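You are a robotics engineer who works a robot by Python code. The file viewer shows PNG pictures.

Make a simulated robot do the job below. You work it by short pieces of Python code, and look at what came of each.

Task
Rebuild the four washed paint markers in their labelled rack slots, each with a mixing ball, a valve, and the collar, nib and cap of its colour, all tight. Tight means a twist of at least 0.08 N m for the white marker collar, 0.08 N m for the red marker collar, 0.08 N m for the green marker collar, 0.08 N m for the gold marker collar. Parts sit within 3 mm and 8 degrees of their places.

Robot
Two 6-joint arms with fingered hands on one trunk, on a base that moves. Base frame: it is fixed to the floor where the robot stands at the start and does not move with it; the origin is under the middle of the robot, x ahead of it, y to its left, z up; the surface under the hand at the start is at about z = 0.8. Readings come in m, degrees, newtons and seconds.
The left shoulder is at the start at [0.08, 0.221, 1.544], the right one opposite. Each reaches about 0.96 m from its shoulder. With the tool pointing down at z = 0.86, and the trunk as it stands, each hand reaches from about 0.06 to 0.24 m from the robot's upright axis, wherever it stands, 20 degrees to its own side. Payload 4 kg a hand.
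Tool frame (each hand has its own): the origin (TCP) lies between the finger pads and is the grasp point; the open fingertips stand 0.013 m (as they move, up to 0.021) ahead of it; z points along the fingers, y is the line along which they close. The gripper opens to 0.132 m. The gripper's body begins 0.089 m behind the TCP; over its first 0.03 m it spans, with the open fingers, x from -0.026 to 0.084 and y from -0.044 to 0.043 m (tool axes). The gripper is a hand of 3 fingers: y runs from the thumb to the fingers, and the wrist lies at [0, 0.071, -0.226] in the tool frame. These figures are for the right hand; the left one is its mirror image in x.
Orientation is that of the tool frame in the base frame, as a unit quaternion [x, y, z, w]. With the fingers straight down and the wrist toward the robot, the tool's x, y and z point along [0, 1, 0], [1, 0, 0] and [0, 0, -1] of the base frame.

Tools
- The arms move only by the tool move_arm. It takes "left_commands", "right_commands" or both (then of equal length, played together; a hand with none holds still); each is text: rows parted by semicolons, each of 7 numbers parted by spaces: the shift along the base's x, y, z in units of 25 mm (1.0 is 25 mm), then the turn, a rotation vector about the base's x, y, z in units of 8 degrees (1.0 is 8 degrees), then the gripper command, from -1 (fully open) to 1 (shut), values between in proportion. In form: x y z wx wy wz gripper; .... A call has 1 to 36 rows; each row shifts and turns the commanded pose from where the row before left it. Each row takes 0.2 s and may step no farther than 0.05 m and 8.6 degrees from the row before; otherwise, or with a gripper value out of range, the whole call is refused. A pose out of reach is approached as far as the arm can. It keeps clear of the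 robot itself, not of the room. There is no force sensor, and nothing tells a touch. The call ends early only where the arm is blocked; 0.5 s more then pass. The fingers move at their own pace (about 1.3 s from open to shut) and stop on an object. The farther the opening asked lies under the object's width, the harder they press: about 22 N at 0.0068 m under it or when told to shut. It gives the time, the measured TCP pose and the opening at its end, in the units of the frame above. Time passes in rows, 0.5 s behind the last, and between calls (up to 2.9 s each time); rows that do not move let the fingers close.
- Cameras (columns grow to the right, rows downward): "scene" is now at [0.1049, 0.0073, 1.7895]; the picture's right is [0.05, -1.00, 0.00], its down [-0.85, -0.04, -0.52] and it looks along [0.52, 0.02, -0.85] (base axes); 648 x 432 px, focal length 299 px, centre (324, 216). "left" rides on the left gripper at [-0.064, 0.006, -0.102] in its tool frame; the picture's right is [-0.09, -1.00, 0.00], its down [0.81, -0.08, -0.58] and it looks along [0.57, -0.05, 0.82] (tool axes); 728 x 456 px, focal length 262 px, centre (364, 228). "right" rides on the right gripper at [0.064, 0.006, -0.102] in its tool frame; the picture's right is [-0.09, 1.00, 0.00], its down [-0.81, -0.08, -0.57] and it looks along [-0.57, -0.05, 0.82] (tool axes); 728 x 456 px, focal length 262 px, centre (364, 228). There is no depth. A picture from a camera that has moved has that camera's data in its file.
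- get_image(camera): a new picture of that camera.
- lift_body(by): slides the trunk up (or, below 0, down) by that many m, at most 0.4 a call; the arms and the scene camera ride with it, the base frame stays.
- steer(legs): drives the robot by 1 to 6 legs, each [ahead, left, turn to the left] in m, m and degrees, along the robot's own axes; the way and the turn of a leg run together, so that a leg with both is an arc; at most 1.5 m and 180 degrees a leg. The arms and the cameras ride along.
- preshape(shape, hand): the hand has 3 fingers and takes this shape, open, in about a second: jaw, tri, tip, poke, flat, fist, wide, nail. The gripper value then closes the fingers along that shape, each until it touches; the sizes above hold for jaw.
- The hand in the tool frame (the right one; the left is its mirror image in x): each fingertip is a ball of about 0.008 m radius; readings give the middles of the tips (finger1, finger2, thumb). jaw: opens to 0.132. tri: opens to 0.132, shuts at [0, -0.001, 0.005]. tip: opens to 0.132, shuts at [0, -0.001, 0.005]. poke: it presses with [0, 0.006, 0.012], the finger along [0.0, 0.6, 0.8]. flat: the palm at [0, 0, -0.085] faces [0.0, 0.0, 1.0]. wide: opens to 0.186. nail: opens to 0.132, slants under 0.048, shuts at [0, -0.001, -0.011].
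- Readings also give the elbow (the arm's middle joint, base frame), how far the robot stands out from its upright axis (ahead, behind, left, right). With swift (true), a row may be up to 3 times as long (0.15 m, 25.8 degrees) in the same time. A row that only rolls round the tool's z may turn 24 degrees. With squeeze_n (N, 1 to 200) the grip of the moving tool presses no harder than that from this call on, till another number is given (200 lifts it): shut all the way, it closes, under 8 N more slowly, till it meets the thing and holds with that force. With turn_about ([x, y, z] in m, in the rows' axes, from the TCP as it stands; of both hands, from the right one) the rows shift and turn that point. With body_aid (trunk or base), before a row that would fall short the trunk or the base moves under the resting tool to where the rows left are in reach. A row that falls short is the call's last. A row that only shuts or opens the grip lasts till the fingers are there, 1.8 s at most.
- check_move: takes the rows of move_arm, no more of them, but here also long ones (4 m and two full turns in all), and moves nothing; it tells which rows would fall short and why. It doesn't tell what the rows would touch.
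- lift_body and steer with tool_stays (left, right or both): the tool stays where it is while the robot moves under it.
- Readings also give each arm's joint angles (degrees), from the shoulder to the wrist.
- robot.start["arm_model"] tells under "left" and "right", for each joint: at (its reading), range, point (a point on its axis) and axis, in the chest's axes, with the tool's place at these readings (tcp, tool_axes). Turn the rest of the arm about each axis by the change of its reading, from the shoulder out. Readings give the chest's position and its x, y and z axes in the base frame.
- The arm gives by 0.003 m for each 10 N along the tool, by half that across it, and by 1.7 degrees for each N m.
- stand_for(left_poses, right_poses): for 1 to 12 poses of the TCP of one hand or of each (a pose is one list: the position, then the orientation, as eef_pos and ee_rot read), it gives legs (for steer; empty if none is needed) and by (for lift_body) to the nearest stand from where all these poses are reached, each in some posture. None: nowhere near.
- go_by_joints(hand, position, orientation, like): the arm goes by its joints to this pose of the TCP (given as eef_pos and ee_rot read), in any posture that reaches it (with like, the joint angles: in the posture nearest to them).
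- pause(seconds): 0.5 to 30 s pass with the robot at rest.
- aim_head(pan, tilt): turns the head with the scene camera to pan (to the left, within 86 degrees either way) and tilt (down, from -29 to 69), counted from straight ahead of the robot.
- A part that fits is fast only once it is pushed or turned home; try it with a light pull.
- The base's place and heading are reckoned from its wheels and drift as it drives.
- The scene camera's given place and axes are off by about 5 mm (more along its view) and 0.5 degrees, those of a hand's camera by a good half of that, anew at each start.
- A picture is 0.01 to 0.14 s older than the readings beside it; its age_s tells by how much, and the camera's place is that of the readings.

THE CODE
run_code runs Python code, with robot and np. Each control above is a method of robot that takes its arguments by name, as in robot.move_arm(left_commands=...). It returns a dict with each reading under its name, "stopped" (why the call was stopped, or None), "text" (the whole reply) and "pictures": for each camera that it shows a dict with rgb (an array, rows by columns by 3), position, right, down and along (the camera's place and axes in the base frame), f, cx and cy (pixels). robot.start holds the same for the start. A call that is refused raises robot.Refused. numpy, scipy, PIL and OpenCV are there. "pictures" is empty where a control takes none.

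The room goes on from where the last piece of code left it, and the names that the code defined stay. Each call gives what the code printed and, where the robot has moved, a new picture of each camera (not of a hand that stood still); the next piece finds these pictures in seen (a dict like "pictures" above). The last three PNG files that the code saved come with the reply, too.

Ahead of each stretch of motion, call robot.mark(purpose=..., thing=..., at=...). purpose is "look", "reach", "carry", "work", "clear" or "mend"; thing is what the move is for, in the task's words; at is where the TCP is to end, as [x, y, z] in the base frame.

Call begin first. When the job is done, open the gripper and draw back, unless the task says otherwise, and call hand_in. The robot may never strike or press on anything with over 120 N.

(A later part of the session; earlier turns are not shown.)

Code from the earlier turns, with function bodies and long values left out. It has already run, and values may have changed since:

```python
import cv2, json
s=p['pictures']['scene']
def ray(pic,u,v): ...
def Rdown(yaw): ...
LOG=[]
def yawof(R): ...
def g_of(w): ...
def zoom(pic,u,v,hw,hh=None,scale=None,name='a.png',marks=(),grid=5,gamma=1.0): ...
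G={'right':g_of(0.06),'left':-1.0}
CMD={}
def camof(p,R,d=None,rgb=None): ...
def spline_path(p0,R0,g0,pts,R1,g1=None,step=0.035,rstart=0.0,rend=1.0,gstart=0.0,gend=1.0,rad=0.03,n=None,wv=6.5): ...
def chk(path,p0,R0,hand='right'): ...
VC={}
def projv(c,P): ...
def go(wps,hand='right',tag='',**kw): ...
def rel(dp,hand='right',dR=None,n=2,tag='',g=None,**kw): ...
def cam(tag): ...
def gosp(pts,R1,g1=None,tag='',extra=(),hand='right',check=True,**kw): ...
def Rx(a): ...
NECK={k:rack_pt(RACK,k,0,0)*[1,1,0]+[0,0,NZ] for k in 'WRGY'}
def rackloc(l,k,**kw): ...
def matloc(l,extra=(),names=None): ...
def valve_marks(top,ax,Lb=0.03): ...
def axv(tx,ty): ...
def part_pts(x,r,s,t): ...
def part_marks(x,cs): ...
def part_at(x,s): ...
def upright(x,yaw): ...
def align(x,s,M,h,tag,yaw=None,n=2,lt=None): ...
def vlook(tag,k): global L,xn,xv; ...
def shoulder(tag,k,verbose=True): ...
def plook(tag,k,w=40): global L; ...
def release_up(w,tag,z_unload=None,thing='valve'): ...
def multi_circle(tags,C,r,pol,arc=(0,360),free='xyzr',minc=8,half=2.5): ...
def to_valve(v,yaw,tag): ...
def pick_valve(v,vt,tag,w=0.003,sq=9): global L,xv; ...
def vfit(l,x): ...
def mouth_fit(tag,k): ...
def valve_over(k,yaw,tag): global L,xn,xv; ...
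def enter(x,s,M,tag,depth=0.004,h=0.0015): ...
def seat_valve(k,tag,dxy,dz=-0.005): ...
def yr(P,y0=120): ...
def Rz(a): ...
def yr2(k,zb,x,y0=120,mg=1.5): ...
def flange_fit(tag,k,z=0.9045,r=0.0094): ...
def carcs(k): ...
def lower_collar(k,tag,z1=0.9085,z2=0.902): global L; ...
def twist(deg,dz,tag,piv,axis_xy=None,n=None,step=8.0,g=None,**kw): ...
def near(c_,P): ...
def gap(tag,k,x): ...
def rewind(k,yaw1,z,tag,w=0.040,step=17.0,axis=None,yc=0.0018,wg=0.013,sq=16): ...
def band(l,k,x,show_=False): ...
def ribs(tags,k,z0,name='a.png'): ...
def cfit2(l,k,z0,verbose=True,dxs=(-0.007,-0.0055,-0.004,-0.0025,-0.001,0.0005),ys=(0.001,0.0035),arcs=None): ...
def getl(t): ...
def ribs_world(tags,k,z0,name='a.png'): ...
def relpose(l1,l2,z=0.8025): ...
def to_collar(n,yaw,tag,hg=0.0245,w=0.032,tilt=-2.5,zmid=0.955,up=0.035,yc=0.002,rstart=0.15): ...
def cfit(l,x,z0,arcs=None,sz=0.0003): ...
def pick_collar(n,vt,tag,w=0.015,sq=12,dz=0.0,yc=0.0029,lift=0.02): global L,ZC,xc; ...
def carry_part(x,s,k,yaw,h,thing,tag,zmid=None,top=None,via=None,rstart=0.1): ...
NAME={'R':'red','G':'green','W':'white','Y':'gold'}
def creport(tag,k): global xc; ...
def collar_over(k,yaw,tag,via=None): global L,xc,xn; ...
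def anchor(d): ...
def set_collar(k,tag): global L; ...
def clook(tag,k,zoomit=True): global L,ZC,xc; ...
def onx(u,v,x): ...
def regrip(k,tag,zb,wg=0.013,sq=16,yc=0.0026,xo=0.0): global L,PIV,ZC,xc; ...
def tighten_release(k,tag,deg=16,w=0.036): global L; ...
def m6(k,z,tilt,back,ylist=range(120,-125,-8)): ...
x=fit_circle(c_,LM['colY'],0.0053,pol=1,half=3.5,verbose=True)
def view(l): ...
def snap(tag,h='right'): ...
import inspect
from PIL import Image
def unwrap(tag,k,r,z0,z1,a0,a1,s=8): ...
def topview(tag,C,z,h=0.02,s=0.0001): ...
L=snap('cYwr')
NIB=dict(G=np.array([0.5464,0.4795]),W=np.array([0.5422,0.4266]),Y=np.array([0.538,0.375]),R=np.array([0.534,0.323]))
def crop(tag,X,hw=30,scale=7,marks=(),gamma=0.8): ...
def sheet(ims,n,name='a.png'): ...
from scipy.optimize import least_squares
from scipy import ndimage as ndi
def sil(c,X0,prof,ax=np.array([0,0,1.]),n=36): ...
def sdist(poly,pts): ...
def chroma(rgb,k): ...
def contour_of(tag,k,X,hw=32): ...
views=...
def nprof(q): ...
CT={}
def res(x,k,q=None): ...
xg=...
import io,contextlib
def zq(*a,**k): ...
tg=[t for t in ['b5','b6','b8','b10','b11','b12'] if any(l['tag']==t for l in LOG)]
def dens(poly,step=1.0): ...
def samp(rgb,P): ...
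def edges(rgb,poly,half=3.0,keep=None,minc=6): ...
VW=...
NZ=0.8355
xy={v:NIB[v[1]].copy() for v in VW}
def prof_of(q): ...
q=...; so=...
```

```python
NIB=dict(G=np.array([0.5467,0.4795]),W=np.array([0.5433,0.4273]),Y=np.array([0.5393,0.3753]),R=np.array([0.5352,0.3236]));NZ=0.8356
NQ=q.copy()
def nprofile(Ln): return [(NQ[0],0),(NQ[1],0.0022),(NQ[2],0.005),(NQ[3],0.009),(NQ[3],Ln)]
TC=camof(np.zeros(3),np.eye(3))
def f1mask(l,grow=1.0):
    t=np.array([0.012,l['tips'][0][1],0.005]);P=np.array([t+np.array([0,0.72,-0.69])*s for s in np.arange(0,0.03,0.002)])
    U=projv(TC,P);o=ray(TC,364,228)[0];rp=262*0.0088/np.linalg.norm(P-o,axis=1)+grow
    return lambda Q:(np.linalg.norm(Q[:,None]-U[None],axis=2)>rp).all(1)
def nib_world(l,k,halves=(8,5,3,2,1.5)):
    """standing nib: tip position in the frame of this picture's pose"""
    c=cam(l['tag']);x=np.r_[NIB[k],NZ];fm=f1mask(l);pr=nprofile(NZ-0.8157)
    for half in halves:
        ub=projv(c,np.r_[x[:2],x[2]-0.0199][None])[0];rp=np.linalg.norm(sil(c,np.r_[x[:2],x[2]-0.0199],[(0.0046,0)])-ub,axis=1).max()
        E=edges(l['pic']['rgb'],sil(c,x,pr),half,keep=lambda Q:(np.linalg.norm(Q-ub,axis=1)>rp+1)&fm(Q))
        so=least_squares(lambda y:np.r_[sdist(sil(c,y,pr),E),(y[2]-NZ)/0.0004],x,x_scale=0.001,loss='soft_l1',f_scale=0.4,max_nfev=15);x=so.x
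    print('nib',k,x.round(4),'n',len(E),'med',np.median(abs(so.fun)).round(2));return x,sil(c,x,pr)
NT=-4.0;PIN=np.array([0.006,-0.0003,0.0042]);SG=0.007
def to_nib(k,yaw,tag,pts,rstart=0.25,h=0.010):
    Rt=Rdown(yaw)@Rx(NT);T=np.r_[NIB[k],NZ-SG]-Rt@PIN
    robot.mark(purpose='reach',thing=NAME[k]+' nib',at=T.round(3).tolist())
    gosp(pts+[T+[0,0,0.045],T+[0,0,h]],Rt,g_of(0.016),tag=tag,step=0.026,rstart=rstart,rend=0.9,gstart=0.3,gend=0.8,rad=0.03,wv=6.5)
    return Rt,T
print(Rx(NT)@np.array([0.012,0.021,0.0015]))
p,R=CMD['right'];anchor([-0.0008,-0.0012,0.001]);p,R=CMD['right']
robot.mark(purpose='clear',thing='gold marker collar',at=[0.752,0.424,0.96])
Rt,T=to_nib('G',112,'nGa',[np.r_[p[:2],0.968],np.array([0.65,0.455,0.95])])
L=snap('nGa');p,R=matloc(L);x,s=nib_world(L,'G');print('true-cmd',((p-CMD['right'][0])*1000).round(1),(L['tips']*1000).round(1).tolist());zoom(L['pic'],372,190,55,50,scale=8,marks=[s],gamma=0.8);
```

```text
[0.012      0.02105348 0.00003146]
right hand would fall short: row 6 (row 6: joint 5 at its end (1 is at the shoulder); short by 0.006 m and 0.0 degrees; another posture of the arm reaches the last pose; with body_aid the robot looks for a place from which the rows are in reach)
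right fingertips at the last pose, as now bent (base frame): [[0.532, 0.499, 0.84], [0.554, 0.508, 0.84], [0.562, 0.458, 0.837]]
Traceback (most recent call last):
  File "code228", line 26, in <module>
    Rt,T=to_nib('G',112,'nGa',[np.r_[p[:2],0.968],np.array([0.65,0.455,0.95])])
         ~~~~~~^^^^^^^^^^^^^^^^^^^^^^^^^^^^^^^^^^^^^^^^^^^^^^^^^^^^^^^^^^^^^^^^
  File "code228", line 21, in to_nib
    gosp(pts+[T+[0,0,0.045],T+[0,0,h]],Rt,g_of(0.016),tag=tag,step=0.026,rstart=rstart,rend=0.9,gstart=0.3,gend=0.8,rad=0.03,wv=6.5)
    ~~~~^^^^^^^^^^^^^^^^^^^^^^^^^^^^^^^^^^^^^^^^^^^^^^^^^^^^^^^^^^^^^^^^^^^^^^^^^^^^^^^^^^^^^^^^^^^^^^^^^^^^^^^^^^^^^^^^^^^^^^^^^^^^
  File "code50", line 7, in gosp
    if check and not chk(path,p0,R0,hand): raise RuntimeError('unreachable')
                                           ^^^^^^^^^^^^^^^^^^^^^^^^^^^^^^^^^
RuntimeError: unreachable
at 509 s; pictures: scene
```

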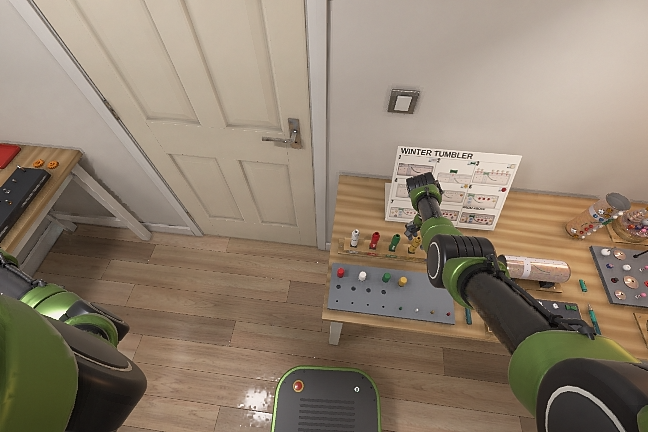

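```python
p,R=CMD['right'];Rt=Rdown(112)@Rx(NT);T=np.r_[NIB['G'],NZ-SG]-Rt@PIN
for zt,zm,rs in [(0.962,0.945,0.16),(0.96,0.94,0.14),(0.958,0.935,0.12)]:
    path=spline_path(p,R,G['right'],[np.r_[p[:2],zt],np.array([0.68,0.445,zm]),T+[0,0,0.045],T+[0,0,0.01]],Rt,g_of(0.016),step=0.024,rstart=rs,rend=0.85,gstart=0.3,gend=0.8,rad=0.014)
    print(zt,chk(path,p,R),[(q_[0].round(3).tolist(),round(yawof(q_[1]))) for q_ in path[:8]],len(path))
```

```text
0.962 True [([0.753, 0.424, 0.921], 36), ([0.753, 0.424, 0.932], 36), ([0.753, 0.424, 0.947], 36), ([0.743, 0.427, 0.958], 37), ([0.725, 0.432, 0.955], 44), ([0.705, 0.438, 0.951], 52), ([0.684, 0.444, 0.945], 60), ([0.663, 0.45, 0.936], 69)] 17
0.96 True [([0.753, 0.424, 0.921], 36), ([0.753, 0.424, 0.932], 36), ([0.753, 0.424, 0.946], 36), ([0.742, 0.427, 0.956], 39), ([0.724, 0.432, 0.952], 46), ([0.704, 0.438, 0.947], 54), ([0.683, 0.444, 0.94], 62), ([0.663, 0.45, 0.932], 70)] 17
0.958 True [([0.753, 0.424, 0.921], 36), ([0.753, 0.424, 0.932], 36), ([0.752, 0.424, 0.946], 36), ([0.74, 0.427, 0.953], 41), ([0.723, 0.433, 0.949], 48), ([0.703, 0.438, 0.942], 55), ([0.683, 0.444, 0.936], 63), ([0.663, 0.45, 0.927], 71)] 17
at 509 s; pictures: scene
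```

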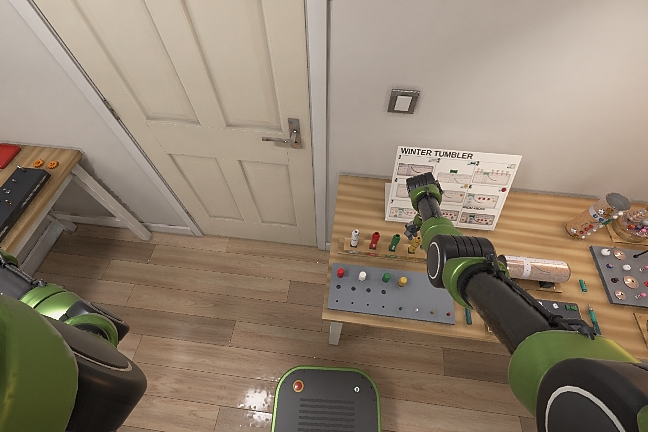

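```python
robot.mark(purpose='reach',thing='green nib',at=T.round(3).tolist())
gosp([np.r_[p[:2],0.963],np.array([0.68,0.445,0.946]),T+[0,0,0.045],T+[0,0,0.01]],Rt,g_of(0.016),tag='nGa',step=0.024,rstart=0.16,rend=0.85,gstart=0.3,gend=0.8,rad=0.014)
L=snap('nGa');p,R=matloc(L);x,s=nib_world(L,'G');print('true-cmd',((p-CMD['right'][0])*1000).round(1),(L['tips']*1000).round(1).tolist(),'nib in tool',(R.T@(x-p)*1000).round(1));zoom(L['pic'],372,190,55,50,scale=8,marks=[s],gamma=0.8);
```

```text
Traceback (most recent call last):
  File "code230", line 2, in <module>
    gosp([np.r_[p[:2],0.963],np.array([0.68,0.445,0.946]),T+[0,0,0.045],T+[0,0,0.01]],Rt,g_of(0.016),tag='nGa',step=0.024,rstart=0.16,rend=0.85,gstart=0.3,gend=0.8,rad=0.014)
    ~~~~^^^^^^^^^^^^^^^^^^^^^^^^^^^^^^^^^^^^^^^^^^^^^^^^^^^^^^^^^^^^^^^^^^^^^^^^^^^^^^^^^^^^^^^^^^^^^^^^^^^^^^^^^^^^^^^^^^^^^^^^^^^^^^^^^^^^^^^^^^^^^^^^^^^^^^^^^^^^^^^^^^^^^^
  File "code50", line 8, in gosp
    return run(path,hand,tag,**mk)
  File "code41", line 11, in run
    r=robot.move_arm(**{hand+'_commands':fmt(rows)},**kw); ST['r']=r; G[hand]=path[-1][2]; CMD[hand]=(np.array(path[-1][0]),path[-1][1])
Refused: row 8 steps farther than a row can; nothing moved
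at 509 s; pictures: scene
```

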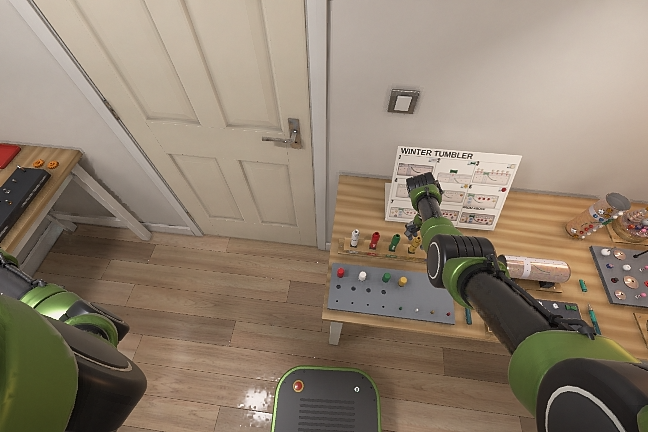

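```python
gosp([np.r_[p[:2],0.963],np.array([0.68,0.445,0.946]),T+[0,0,0.045],T+[0,0,0.01]],Rt,g_of(0.016),tag='nGa',step=0.024,rstart=0.16,rend=0.88,gstart=0.3,gend=0.8,rad=0.014,wv=6.0)
L=snap('nGa');p,R=matloc(L);x,s=nib_world(L,'G');print('true-cmd',((p-CMD['right'][0])*1000).round(1),(L['tips']*1000).round(1).tolist(),'nib in tool',(R.T@(x-p)*1000).round(1));zoom(L['pic'],372,190,55,50,scale=8,marks=[s],gamma=0.8);
```

```text
nGa: rows 18 stop None p [0.5518 0.4799 0.8431] yaw 111.8 tilt 3.9 read-cmd [-0.5 -1.9  0.3] [-0.2  0.1 -0.2] w 0.0173 q [ -8.9 -10.9  84.1 -37.9 -69.  -90.1] chest [0.1728, 0.7098, 1.584]
['h1', 'h2', 'w4']
nGa loc 3 rms px 0.11 corr [ 0.3 -0.4 -0.3] [ 0.01  0.   -0.03] true-cmd [-1.9 -0.9 -0.5]
nib G [0.5464 0.4789 0.8356] n 40 med 0.01
true-cmd [-1.9 -0.9 -0.5] [[11.9, 15.6, 5.0], [-12.1, 16.3, 5.4], [-0.7, -17.8, 3.6]] nib in tool [ 4.4 -0.7  6.7]
zoom origin 317 140 scale 8
at 513 s; pictures: scene, right, a.png
```

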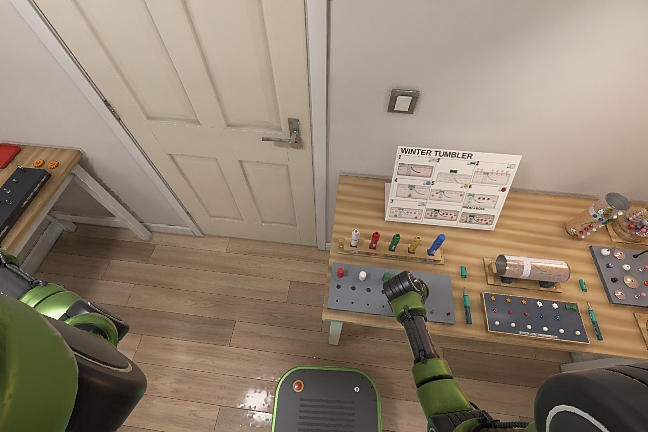

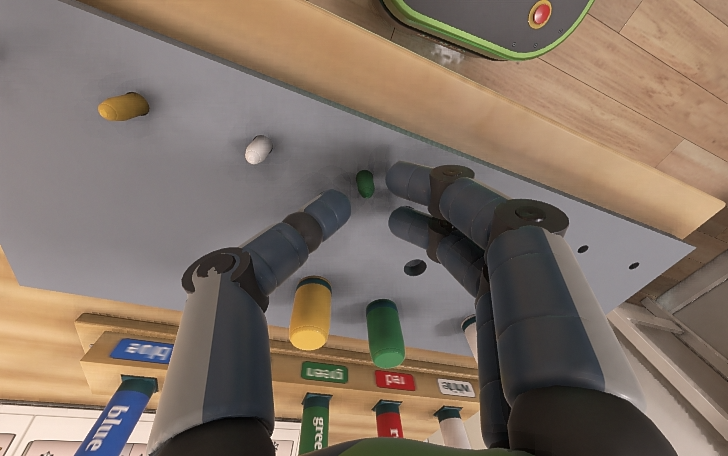

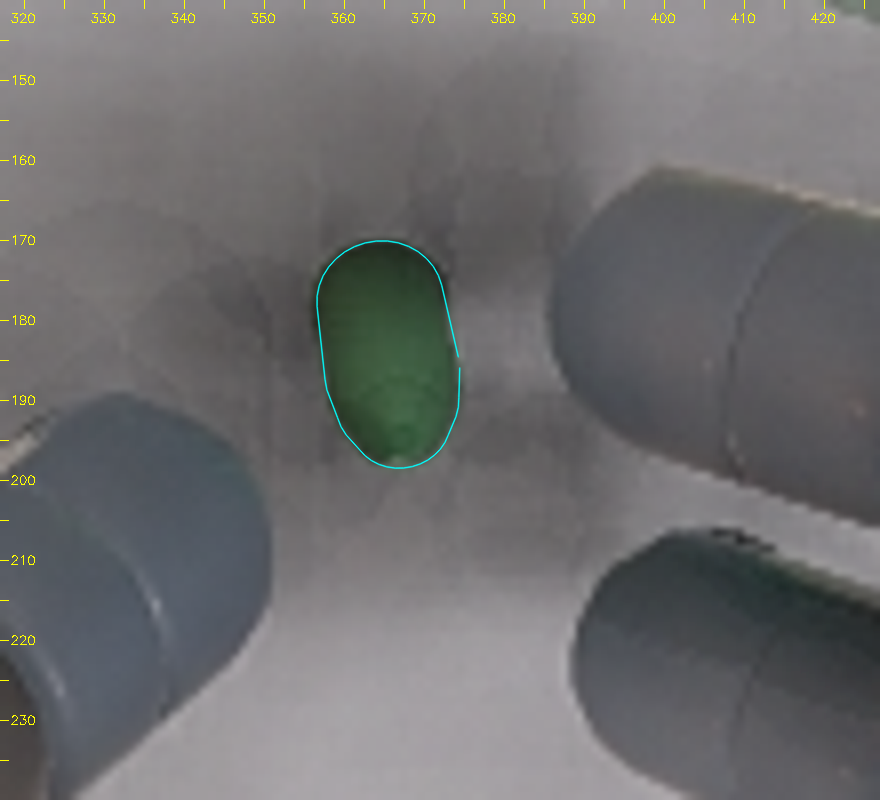

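```python
PIN=np.array([0.006,-0.0008,0.0042])
def nib_down(k,x,tag,g=None):
    global L
    pv,Rv=VC[L['tag']];pc,Rc=CMD['right'];d=(x-[0,0,SG])-(pv+Rv@PIN);print('shift',(d*1000).round(1))
    w=dict(p=pc+d,n=3)
    if g is not None: w['g']=g
    go([w],tag=tag);L=snap(tag);p,R=matloc(L);x,s=nib_world(L,k,(5,3,2,1.5))
    print('true-cmd',((p-CMD['right'][0])*1000).round(1),(L['tips']*1000).round(1).tolist(),'grip point in tool',(R.T@(x-[0,0,SG]-p)*1000).round(1));zoom(L['pic'],372,195,45,40,scale=10,marks=[s],gamma=0.7);return x
x=nib_down('G',x,'nGb',g_of(0.012))
```

```text
shift [ 1.4  0.8 -9.5]
nGb: rows 3 stop None p [0.5535 0.4817 0.8339] yaw 111.8 tilt 3.9 read-cmd [-0.2 -0.9  0.6] [-0.2  0.1 -0.2] w 0.013 q [ -9.1  -9.9  81.6 -38.3 -67.9 -89. ] chest [0.1728, 0.7098, 1.584]
['h1', 'h2', 'w4']
nGb loc 3 rms px 0.12 corr [ 0.4 -0.2 -0.3] [ 0.02  0.   -0.07] true-cmd [-0.7 -0.5  0.1]
nib G [0.5463 0.4789 0.8356] n 44 med 0.23
true-cmd [-0.7 -0.5  0.1] [[12.0, 13.8, 5.3], [-12.1, 13.4, 4.3], [0.5, -14.7, 4.1]] grip point in tool [ 7.4 -0.8  4.7]
zoom origin 327 155 scale 10
at 514 s; pictures: scene, right, a.png
```

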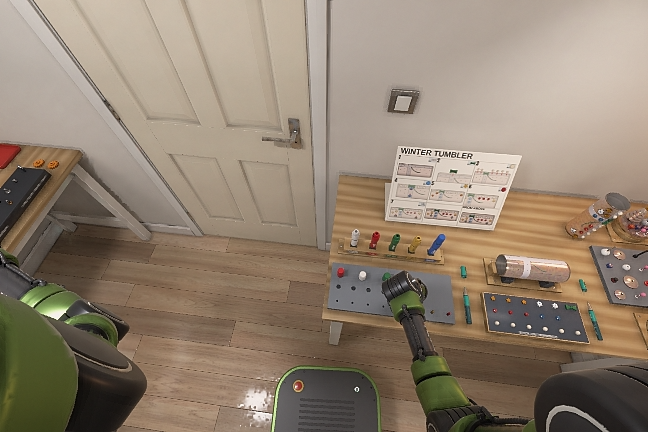

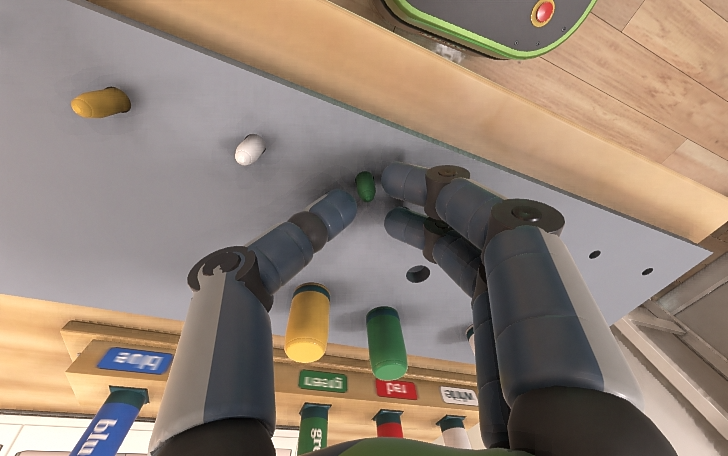

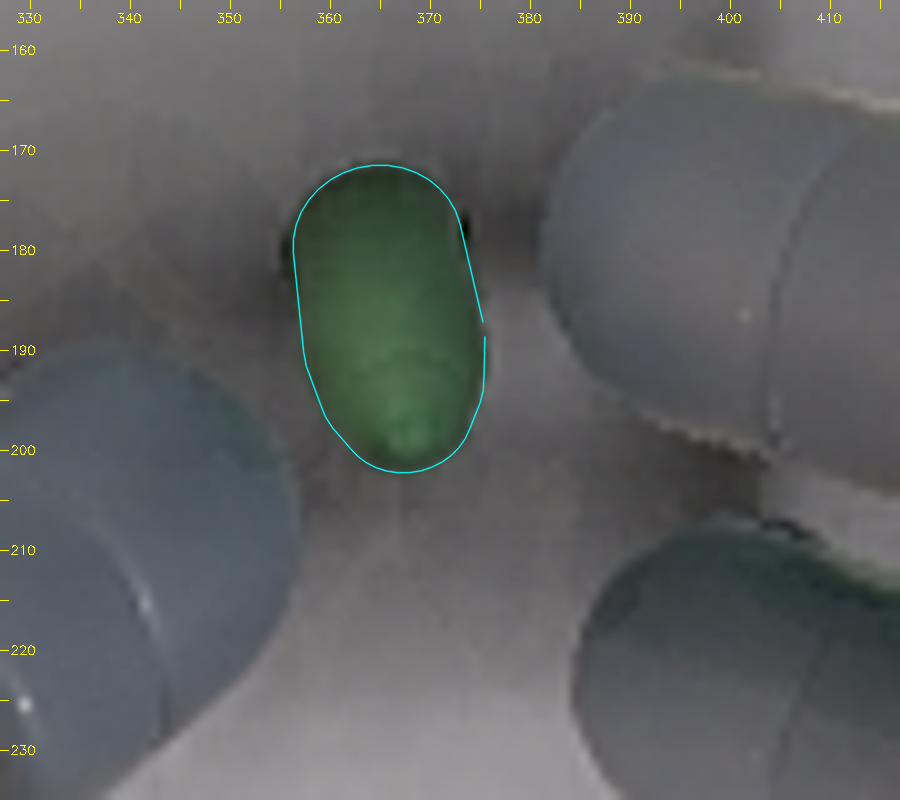

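```python
def ball_outline(t,r=0.008):
    o=ray(TC,364,228)[0];d=t-o;D=np.linalg.norm(d);d/=D;e1=np.cross(d,[0,1,0.]);e1/=np.linalg.norm(e1);e2=np.cross(d,e1);a=np.linspace(0,2*np.pi,50)
    return projv(TC,t+r*(np.outer(np.cos(a),e1)+np.outer(np.sin(a),e2)))
p,R=VC['nGb'];gp=R.T@(x-[0,0,SG]-p)
t1=np.array([0.012,0.0138,0.005]);t3=np.array([0,-0.0147,0.0037])
zoom(L['pic'],372,195,55,40,scale=9,marks=[ball_outline(t1),ball_outline(t3),ball_outline(np.array([-0.012,0.0136,0.005])),projv(TC,np.array([t1,t3])),projv(TC,gp[None])],gamma=0.7);
```

```text
zoom origin 317 155 scale 9
at 514 s; pictures: a.png
```

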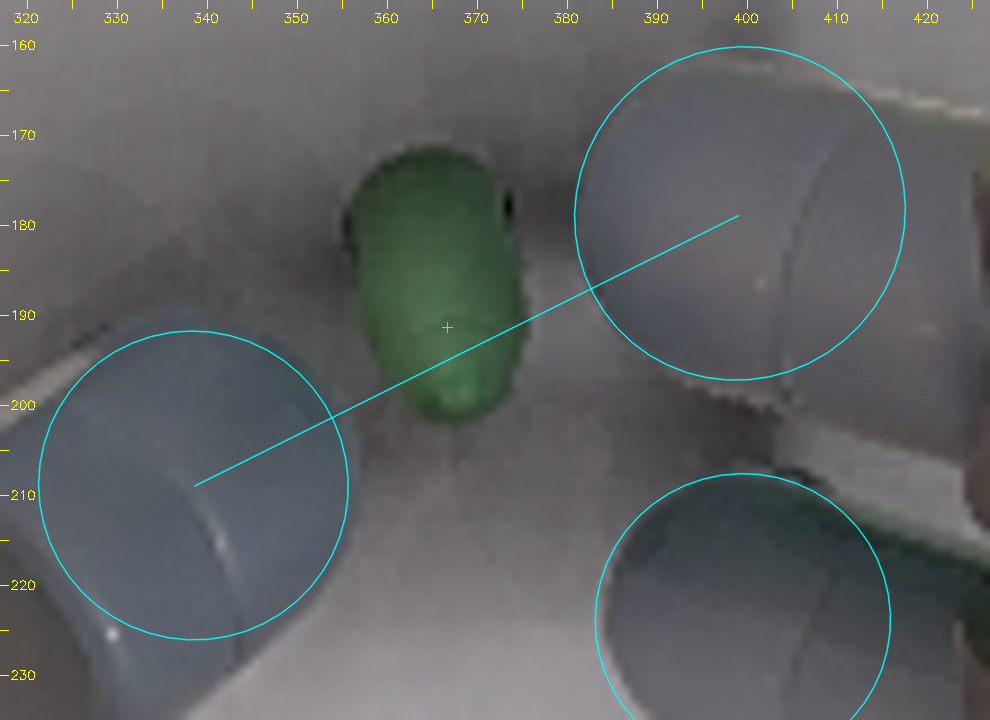

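```python
PIN=np.array([0.0063,-0.0005,0.0042])
def nib_tool(l,x0,Ln,halves=(4,3,2,1.5),freeL=False,sig=(0.002,0.002,0.001,6,6),base=None,show=True):
    """x=(tip xyz in tool, tilt x, tilt y)"""
    fm=f1mask(l);x=np.r_[x0,Ln];sg=np.r_[sig,0.01 if freeL else 1e-5];pri=x.copy()
    S=lambda y:sil(TC,y[:3],nprofile(y[5]),ax=-axv(y[3],y[4]))
    for half in halves:
        keep=fm
        if base is not None:
            b=x[:3]+axv(x[3],x[4])*x[5];ub=projv(TC,b[None])[0];keep=lambda Q:fm(Q)&(np.linalg.norm(Q-ub,axis=1)>base)
        E=edges(l['pic']['rgb'],S(x),half,keep=keep)
        so=least_squares(lambda y:np.r_[sdist(S(y),E),0.7*(y-pri)/sg],x,x_scale=[0.001]*3+[1,1,0.001],loss='soft_l1',f_scale=0.4,max_nfev=20);x=so.x
    print('nib tip',(x[:3]*1000).round(1),'tilt',x[3:5].round(1),'len',round(x[5]*1000,1),'n',len(E),'med',np.median(abs(so.fun)).round(2))
    if show: zoom(l['pic'],370,188,42,42,scale=10,marks=[S(x)],gamma=0.7)
    return x[:5],x[5]
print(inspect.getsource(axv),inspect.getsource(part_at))
pc,Rc=CMD['right'];d=R@(gp-PIN);d*=0.9;print(d*1000)
go([dict(p=pc+d,g=g_of(0.008),n=1),dict(n=1),dict(g=g_of(0.001),n=1,gnow=True),dict(n=1)],tag='nGc',squeeze_n=5)
L=snap('nGc');p,R=matloc(L);print('true-cmd',((p-CMD['right'][0])*1000).round(1),(L['tips']*1000).round(1).tolist())
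a=R.T@np.array([0,0,-1.]);print(a,axv(4,0))
zoom(L['pic'],372,195,55,40,scale=9,gamma=0.7);
```

```text
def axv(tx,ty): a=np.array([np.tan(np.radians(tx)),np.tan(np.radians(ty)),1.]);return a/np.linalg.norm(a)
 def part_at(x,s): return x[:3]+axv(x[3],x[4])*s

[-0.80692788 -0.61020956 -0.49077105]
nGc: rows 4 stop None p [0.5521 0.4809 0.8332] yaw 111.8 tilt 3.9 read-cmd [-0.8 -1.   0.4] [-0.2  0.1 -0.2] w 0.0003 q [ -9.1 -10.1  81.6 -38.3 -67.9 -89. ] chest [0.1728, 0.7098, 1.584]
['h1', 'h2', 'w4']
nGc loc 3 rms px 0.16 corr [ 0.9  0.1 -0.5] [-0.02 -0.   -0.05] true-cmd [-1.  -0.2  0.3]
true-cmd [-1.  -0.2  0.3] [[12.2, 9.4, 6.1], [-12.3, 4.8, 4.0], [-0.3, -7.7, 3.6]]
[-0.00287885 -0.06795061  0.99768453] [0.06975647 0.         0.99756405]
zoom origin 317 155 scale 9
at 516 s; pictures: scene, right, a.png
```

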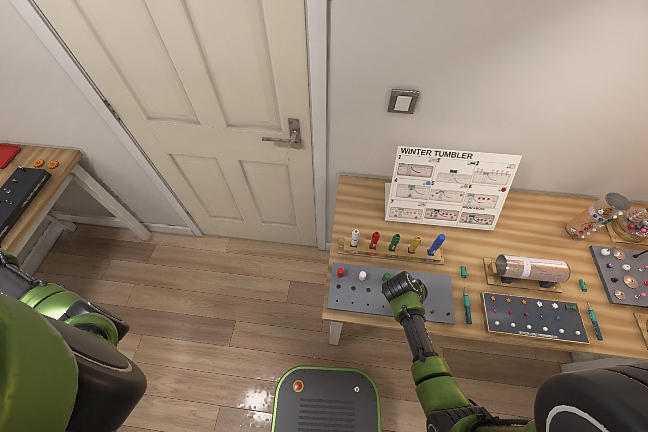

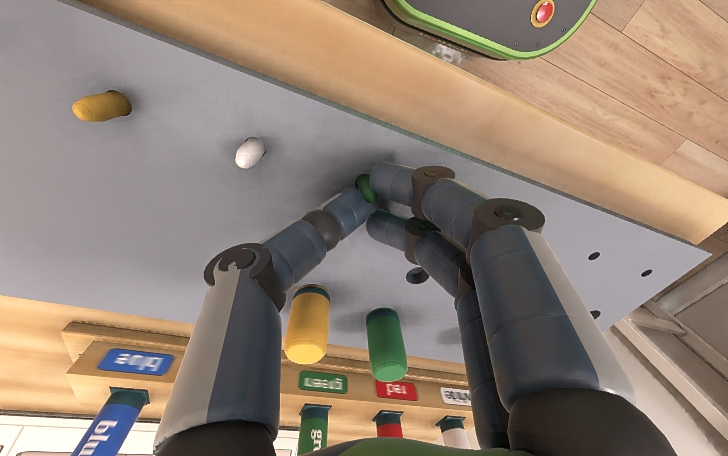

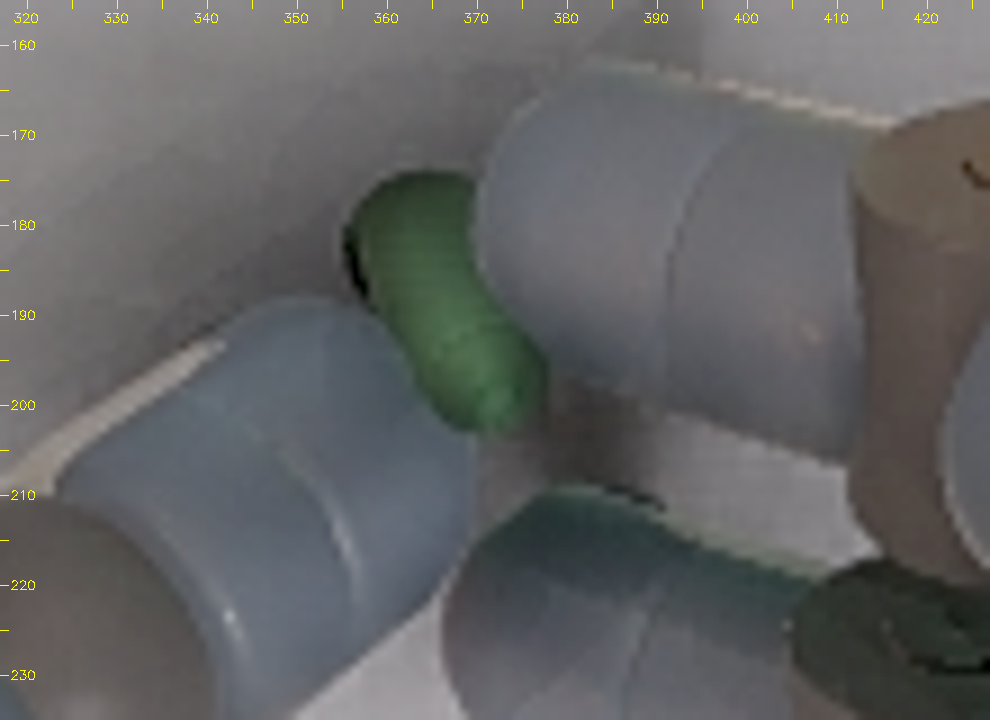

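```python
def fmask(l,grow=0.5):
    m1=f1mask(l,grow);t=np.array([0,l['tips'][2][1],0.0037]);U=projv(TC,t[None])[0];rp=262*0.0092/np.linalg.norm(t-ray(TC,364,228)[0])
    return lambda Q:m1(Q)&(np.linalg.norm(Q-U,axis=1)>rp)
def nib_tool(l,x0,Ln,halves=(4,3,2,1.5),freeL=False,sig=(0.002,0.002,0.001,6,6),base=None,show=True):
    """x=(tip xyz in tool, tilt x, tilt y)"""
    fm=fmask(l);x=np.r_[x0,Ln];sg=np.r_[sig,0.01 if freeL else 1e-5];pri=x.copy()
    S=lambda y:sil(TC,y[:3],nprofile(y[5]),ax=-axv(y[3],y[4]))
    for half in halves:
        keep=fm
        if base is not None:
            b=x[:3]+axv(x[3],x[4])*x[5];ub=projv(TC,b[None])[0];keep=lambda Q:fm(Q)&(np.linalg.norm(Q-ub,axis=1)>base)
        E=edges(l['pic']['rgb'],S(x),half,keep=keep)
        so=least_squares(lambda y:np.r_[sdist(S(y),E),0.7*(y-pri)/sg],x,x_scale=[0.001]*3+[1,1,0.001],loss='soft_l1',f_scale=0.4,max_nfev=20);x=so.x
    print('nib tip',(x[:3]*1000).round(1),'tilt',x[3:5].round(1),'len',round(x[5]*1000,1),'n',len(E),'med',np.median(abs(so.fun)).round(2))
    if show: zoom(l['pic'],370,185,42,42,scale=10,marks=[S(x)]+[e[None] for e in E[::3]][:0],gamma=0.7)
    return x[:5],x[5]
xn,_=nib_tool(L,np.array([0.0063,0.001,-0.0028,0,-7]),0.02,sig=(0.002,0.002,0.0003,6,6));Image.open('a.png').save('b.png')
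robot.mark(purpose='carry',thing='green nib',at=[0.763,0.497,0.95])
rel([0,0,0.022],n=4,tag='nGd');L=snap('nGd');p,R=matloc(L);print('true-cmd',((p-CMD['right'][0])*1000).round(1),(L['tips']*1000).round(1).tolist())
zoom(L['pic'],370,180,42,42,scale=10,gamma=0.7);
```

```text
nib tip [ 8.5  2.2 -2.8] tilt [ -5.8 -13.3] len 20.0 n 34 med 0.23
zoom origin 328 143 scale 10
nGd: rows 4 stop None p [0.5521 0.4813 0.8547] yaw 111.8 tilt 3.9 read-cmd [-0.8 -0.6 -0.1] [-0.2  0.1 -0.2] w 0.0009 q [ -9.  -11.5  86.9 -37.4 -70.8 -91.5] chest [0.1727, 0.7098, 1.584]
['h1', 'h2']
nGd loc 2 rms px 0.1 corr [ 0.4 -0.3 -0.1] [ 0.   -0.01 -0.02] true-cmd [-0.9 -0.4  0.1]
true-cmd [-0.9 -0.4  0.1] [[12.2, 9.4, 6.1], [-11.5, 3.4, 2.8], [-0.3, -7.7, 3.6]]
zoom origin 328 138 scale 10
at 517 s; pictures: scene, right, b.png, a.png
```

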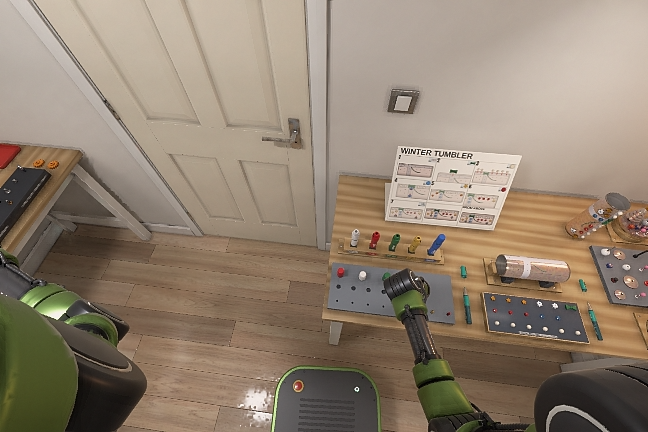

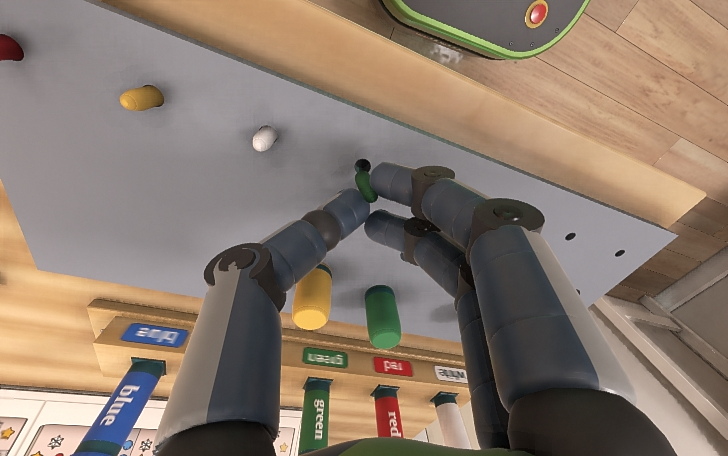

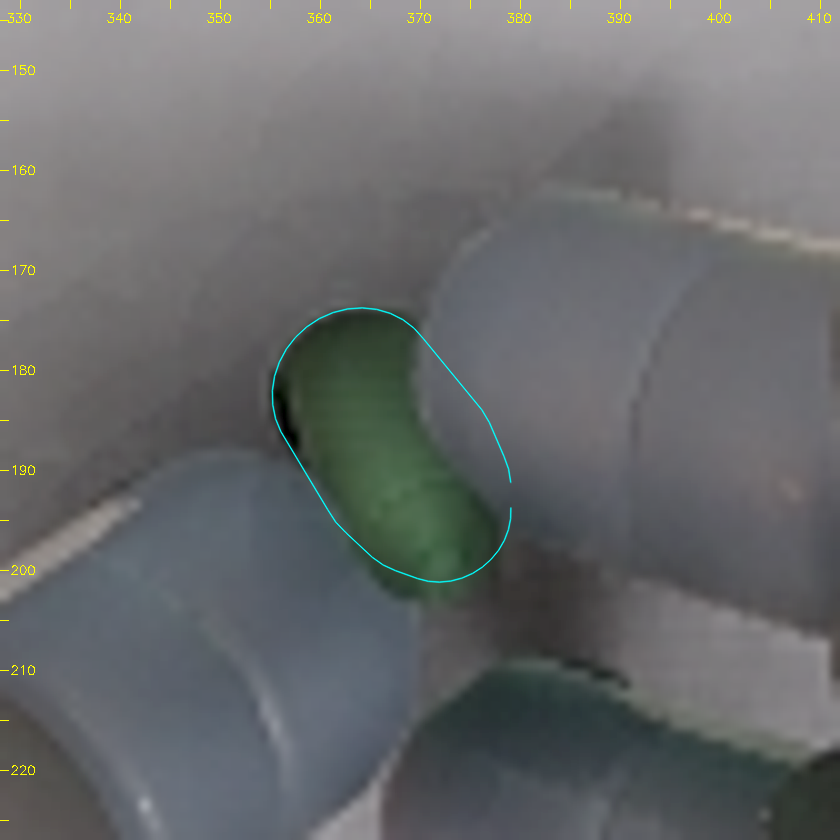

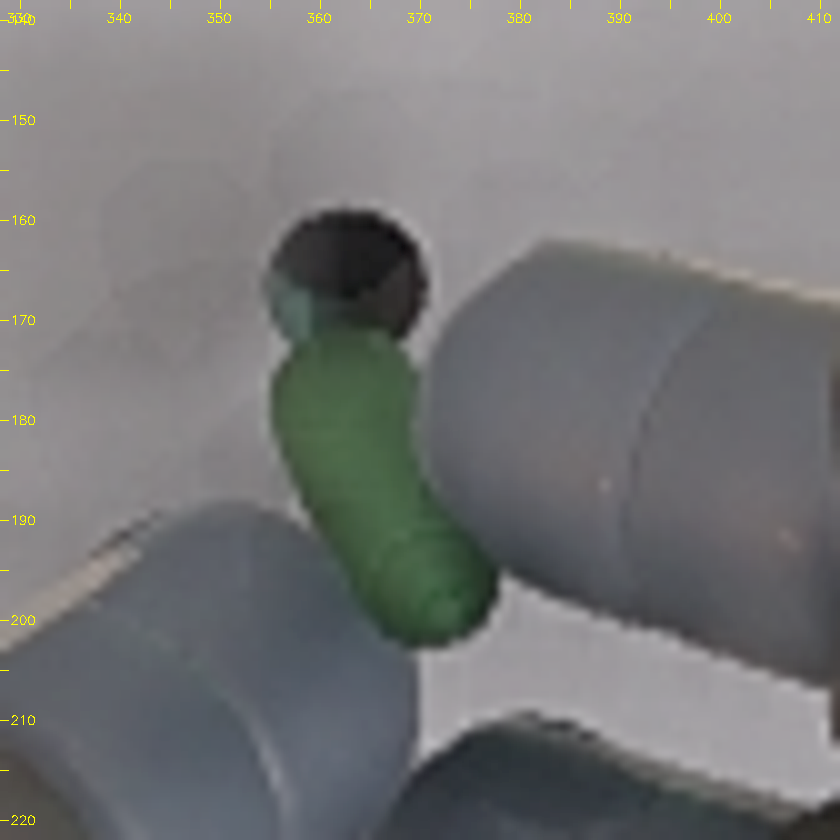

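```python
ims=[L['pic']['rgb'].astype(float)]+[robot.get_image(camera='right')['pictures']['right']['rgb'].astype(float) for i in range(5)]
av=dict(rgb=np.mean(ims,0).round().astype(np.uint8));c=cam('nGd')
def ring(c,C,r): 
    a=np.linspace(0,2*np.pi,60);return projv(c,np.array(C)+r*np.stack([np.cos(a),np.sin(a),0*a],1))
A=zq(av,366,182,20,28,scale=18,gamma=0.5,name=None)
Bm=zq(av,366,182,20,28,scale=18,gamma=0.5,name=None,marks=[ring(c,[0.5463,0.4789,z],0.0046) for z in (0.8157,0.8107,0.8057)])
sheet([A,Bm],2)
```

```text
at 517 s; pictures: a.png
```

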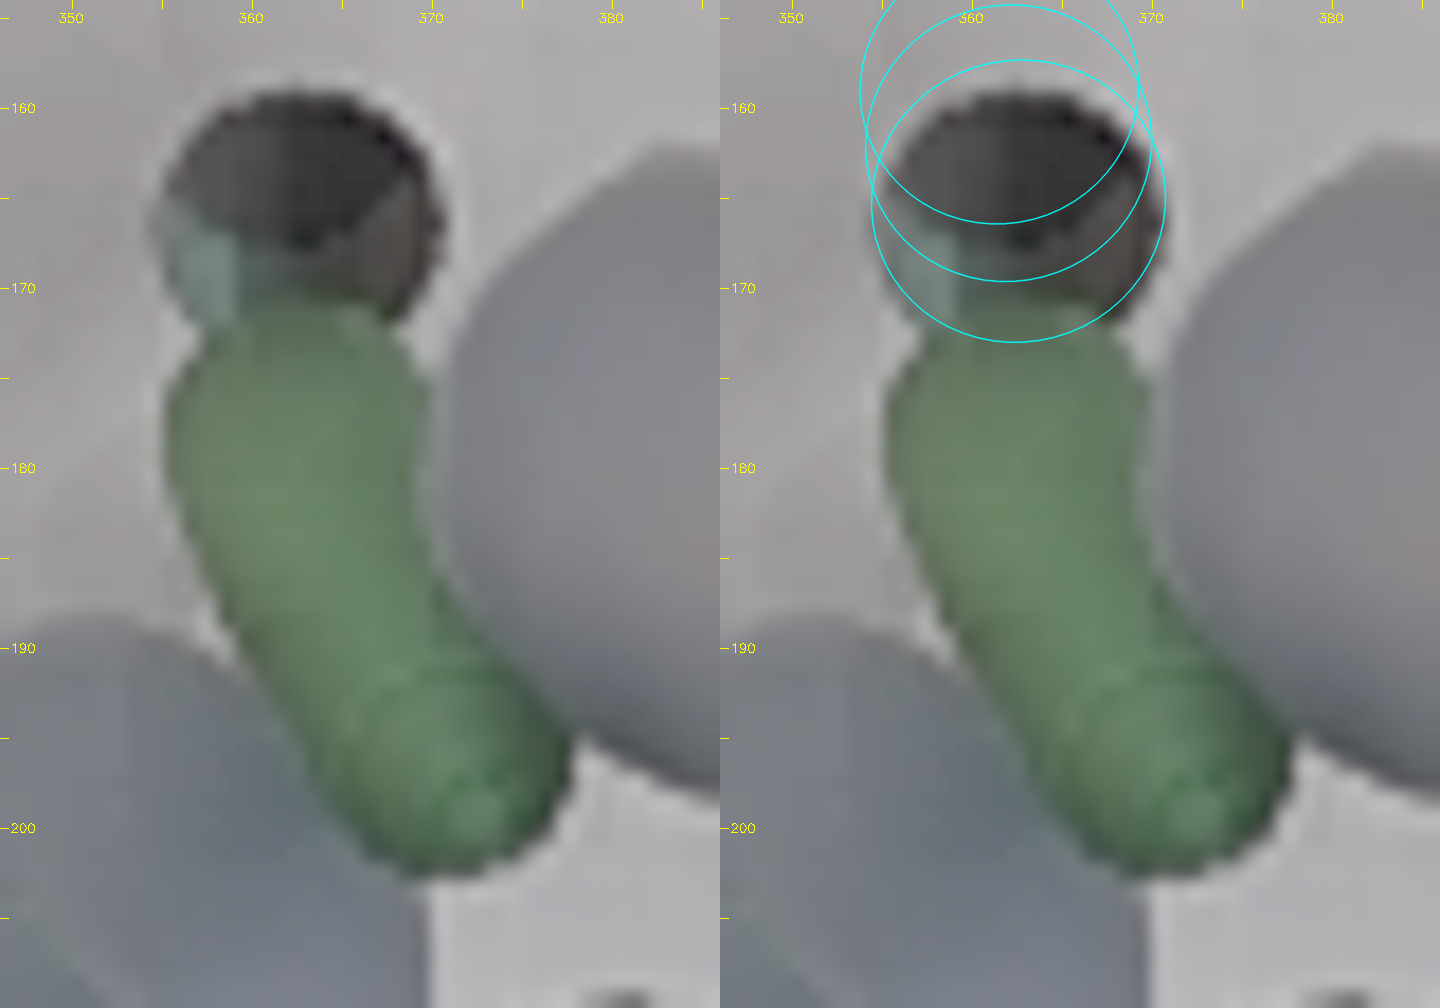

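```python
NL=0.030
def nprofile(Ln):
    if Ln<0.025: return [(NQ[0],0),(NQ[1],0.0022),(NQ[2],0.005),(NQ[3],0.009),(NQ[3],Ln)]
    return [(NQ[0],0),(NQ[1],0.0022),(NQ[2],0.005),(NQ[3],0.009),(NQ[3],Ln-CHM[1]),(NQ[3]-CHM[0],Ln)]
def nib_edges(l,k,poly,half=3.0,keep=None,rgb=None):
    """edge of the nib's own colour along the outline's normals"""
    rgb=l['pic']['rgb'] if rgb is None else rgb
    Q,N=dens(poly)
    if keep is not None: m=keep(Q);Q,N=Q[m],N[m]
    d=np.arange(-half-1,half+1.01,0.25);V=samp(rgb,Q[:,None]+N[:,None]*d[None,:,None])
    ch=np.stack([V[...,0]-V[...,1],V[...,2]-V[...,1]],-1);lum=V.mean(-1,keepdims=True)
    F=np.concatenate([ch,lum*(0.5 if k!='W' else 1.0)],-1)
    g=np.linalg.norm(F[:,4:]-F[:,:-4],axis=2);dd=d[2:-2];g=ndi.gaussian_filter1d(g,1.0,axis=0);g2=g*np.exp(-0.5*(dd/(1.2*half))**2)
    i=np.argmax(g2,1);ok=(g[np.arange(len(i)),i]>3)&(i>0)&(i<len(dd)-1)
    return (Q+N*dd[i][:,None])[ok]
def nib_tool(l,k,x0,halves=(3,2,1.5),sig=(0.002,0.002,0.0003,8,8),hide=None,show=True,rgb=None,Ln=None):
    """x=(tip xyz in tool, tilt x, tilt y)"""
    fm=fmask(l,1.5);x=np.array(x0,float);sg=np.array(sig);pri=x.copy();Ln=Ln or NL
    S=lambda y:sil(TC,y[:3],nprofile(Ln),ax=-axv(y[3],y[4]))
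    for half in halves:
        keep=fm if hide is None else (lambda Q:fm(Q)&(Q[:,1]>hide))
        E=nib_edges(l,k,S(x),half,keep=keep,rgb=rgb)
        so=least_squares(lambda y:np.r_[sdist(S(y),E),0.7*(y-pri)/sg],x,x_scale=[0.001]*3+[1,1],loss='cauchy',f_scale=0.5,max_nfev=20);x=so.x
    print('nib tip',(x[:3]*1000).round(1),'tilt',x[3:5].round(1),'bottom',(part_at(x,NL)*1000).round(1),'n',len(E),'med',np.median(abs(so.fun)).round(2))
    if show: zoom(dict(rgb=l['pic']['rgb'] if rgb is None else rgb),368,183,34,34,scale=13,marks=[S(x)],gamma=0.6)
    return x
for CHM in [(0.0003,0.0003),(0.0015,0.004),(0.001,0.002)]:
    xn=nib_tool(L,'G',[0.0075,0.002,-0.0024,-4,-9],rgb=av['rgb'])
```

```text
nib tip [ 7.5  1.6 -2.4] tilt [-7.  -9.1] bottom [ 3.8 -3.1 27. ] n 38 med 0.02
zoom origin 334 149 scale 13
nib tip [ 7.4  1.7 -2.4] tilt [ -4.4 -10.2] bottom [ 5.1 -3.6 27.1] n 38 med 0.04
zoom origin 334 149 scale 13
nib tip [ 7.4  1.6 -2.4] tilt [-6.  -9.5] bottom [ 4.4 -3.3 27. ] n 38 med 0.04
zoom origin 334 149 scale 13
at 517 s; pictures: a.png
```

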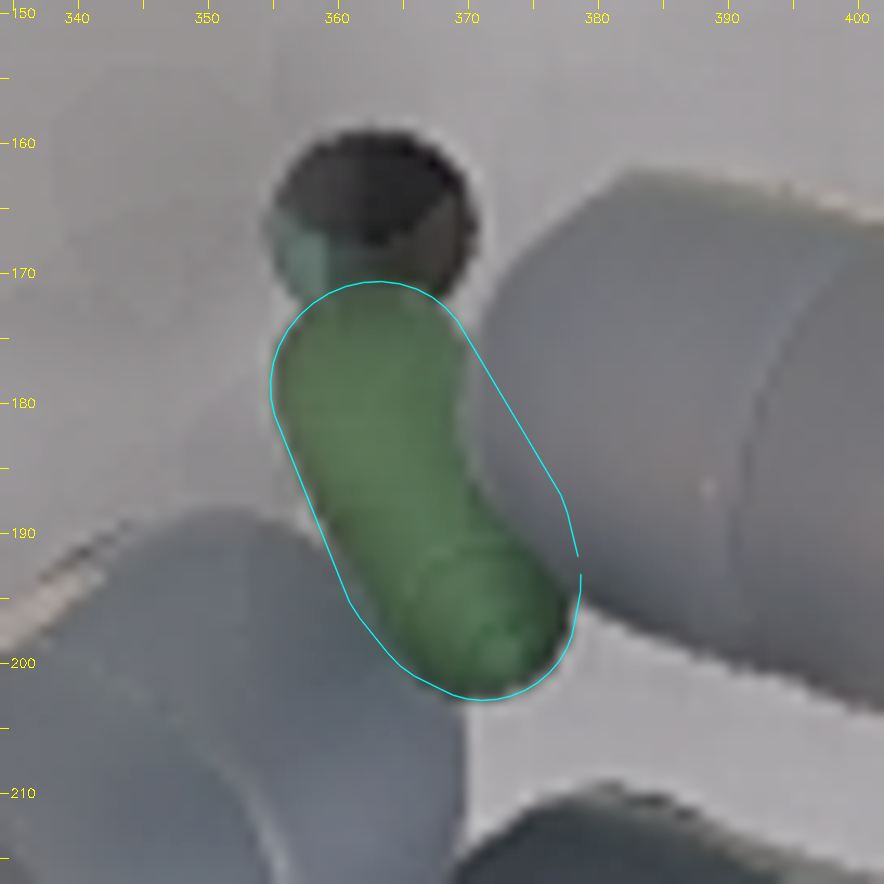

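```python
CHM=(0.0013,0.0035);CT_=0.934
xn=nib_tool(L,'G',[0.0075,0.002,-0.0024,-4,-9],rgb=av['rgb'],show=False)
def carry_nib(x,k,yaw,tag,h=0.004,s=None,thing=None,top=None,zc=0.014):
    global L
    Rt=upright(x,yaw);M=np.r_[NECK[k][:2],top or CT_];T=M+[0,0,h]-Rt@part_at(x,s or NL);p,R=CMD['right']
    robot.mark(purpose='carry',thing=thing or NAME[k]+' nib',at=(T-[0,0,h+0.012]).round(3).tolist())
    u=(T-p);u[2]=0;D=np.linalg.norm(u);u/=D
    a=p+u*0.02+[0,0,0.04];b=T-u*0.05+[0,0,zc]
    gosp([a,b,T+[0,0,zc-0.002],T],Rt,tag=tag,step=0.022,rstart=0.1,rend=0.85,rad=0.03,wv=5.5)
    L=snap(tag);p,R=rackloc(L,k);print('true-cmd',((p-CMD['right'][0])*1000).round(1),(L['tips']*1000).round(1).tolist())
carry_nib(xn,'G',112,'nGe')
zoom(L['pic'],368,180,34,34,scale=13,marks=[sil(TC,xn[:3],nprofile(NL),ax=-axv(*xn[3:]))]+[ring(cam('nGe'),np.r_[NECK['G'][:2],CT_],r) for r in (0.0081,)],gamma=0.6)
```

```text
nib tip [ 7.4  1.7 -2.4] tilt [-4.8 -9.9] bottom [ 4.9 -3.5 27.1] n 38 med 0.03
nGe: rows 13 stop None p [0.7652 0.4955 0.9663] yaw 111.6 tilt 11.0 read-cmd [-0.5 -1.4  1.5] [0. 0. 0.] w 0.0009 q [  -4.8   22.6   65.2  -30.1  -83.2 -106.4] chest [0.1741, 0.7095, 1.5838]
nGe loc n 18 of 24 rms px 0.45 corr mm [-0.2  0.1  0.1] [ 0.01  0.02 -0.02]
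true-cmd [-1.8 -0.5  1.6] [[12.2, 9.4, 6.1], [-11.5, 3.4, 2.8], [-0.3, -7.7, 3.6]]
zoom origin 334 146 scale 13
at 520 s; pictures: scene, right, a.png
```

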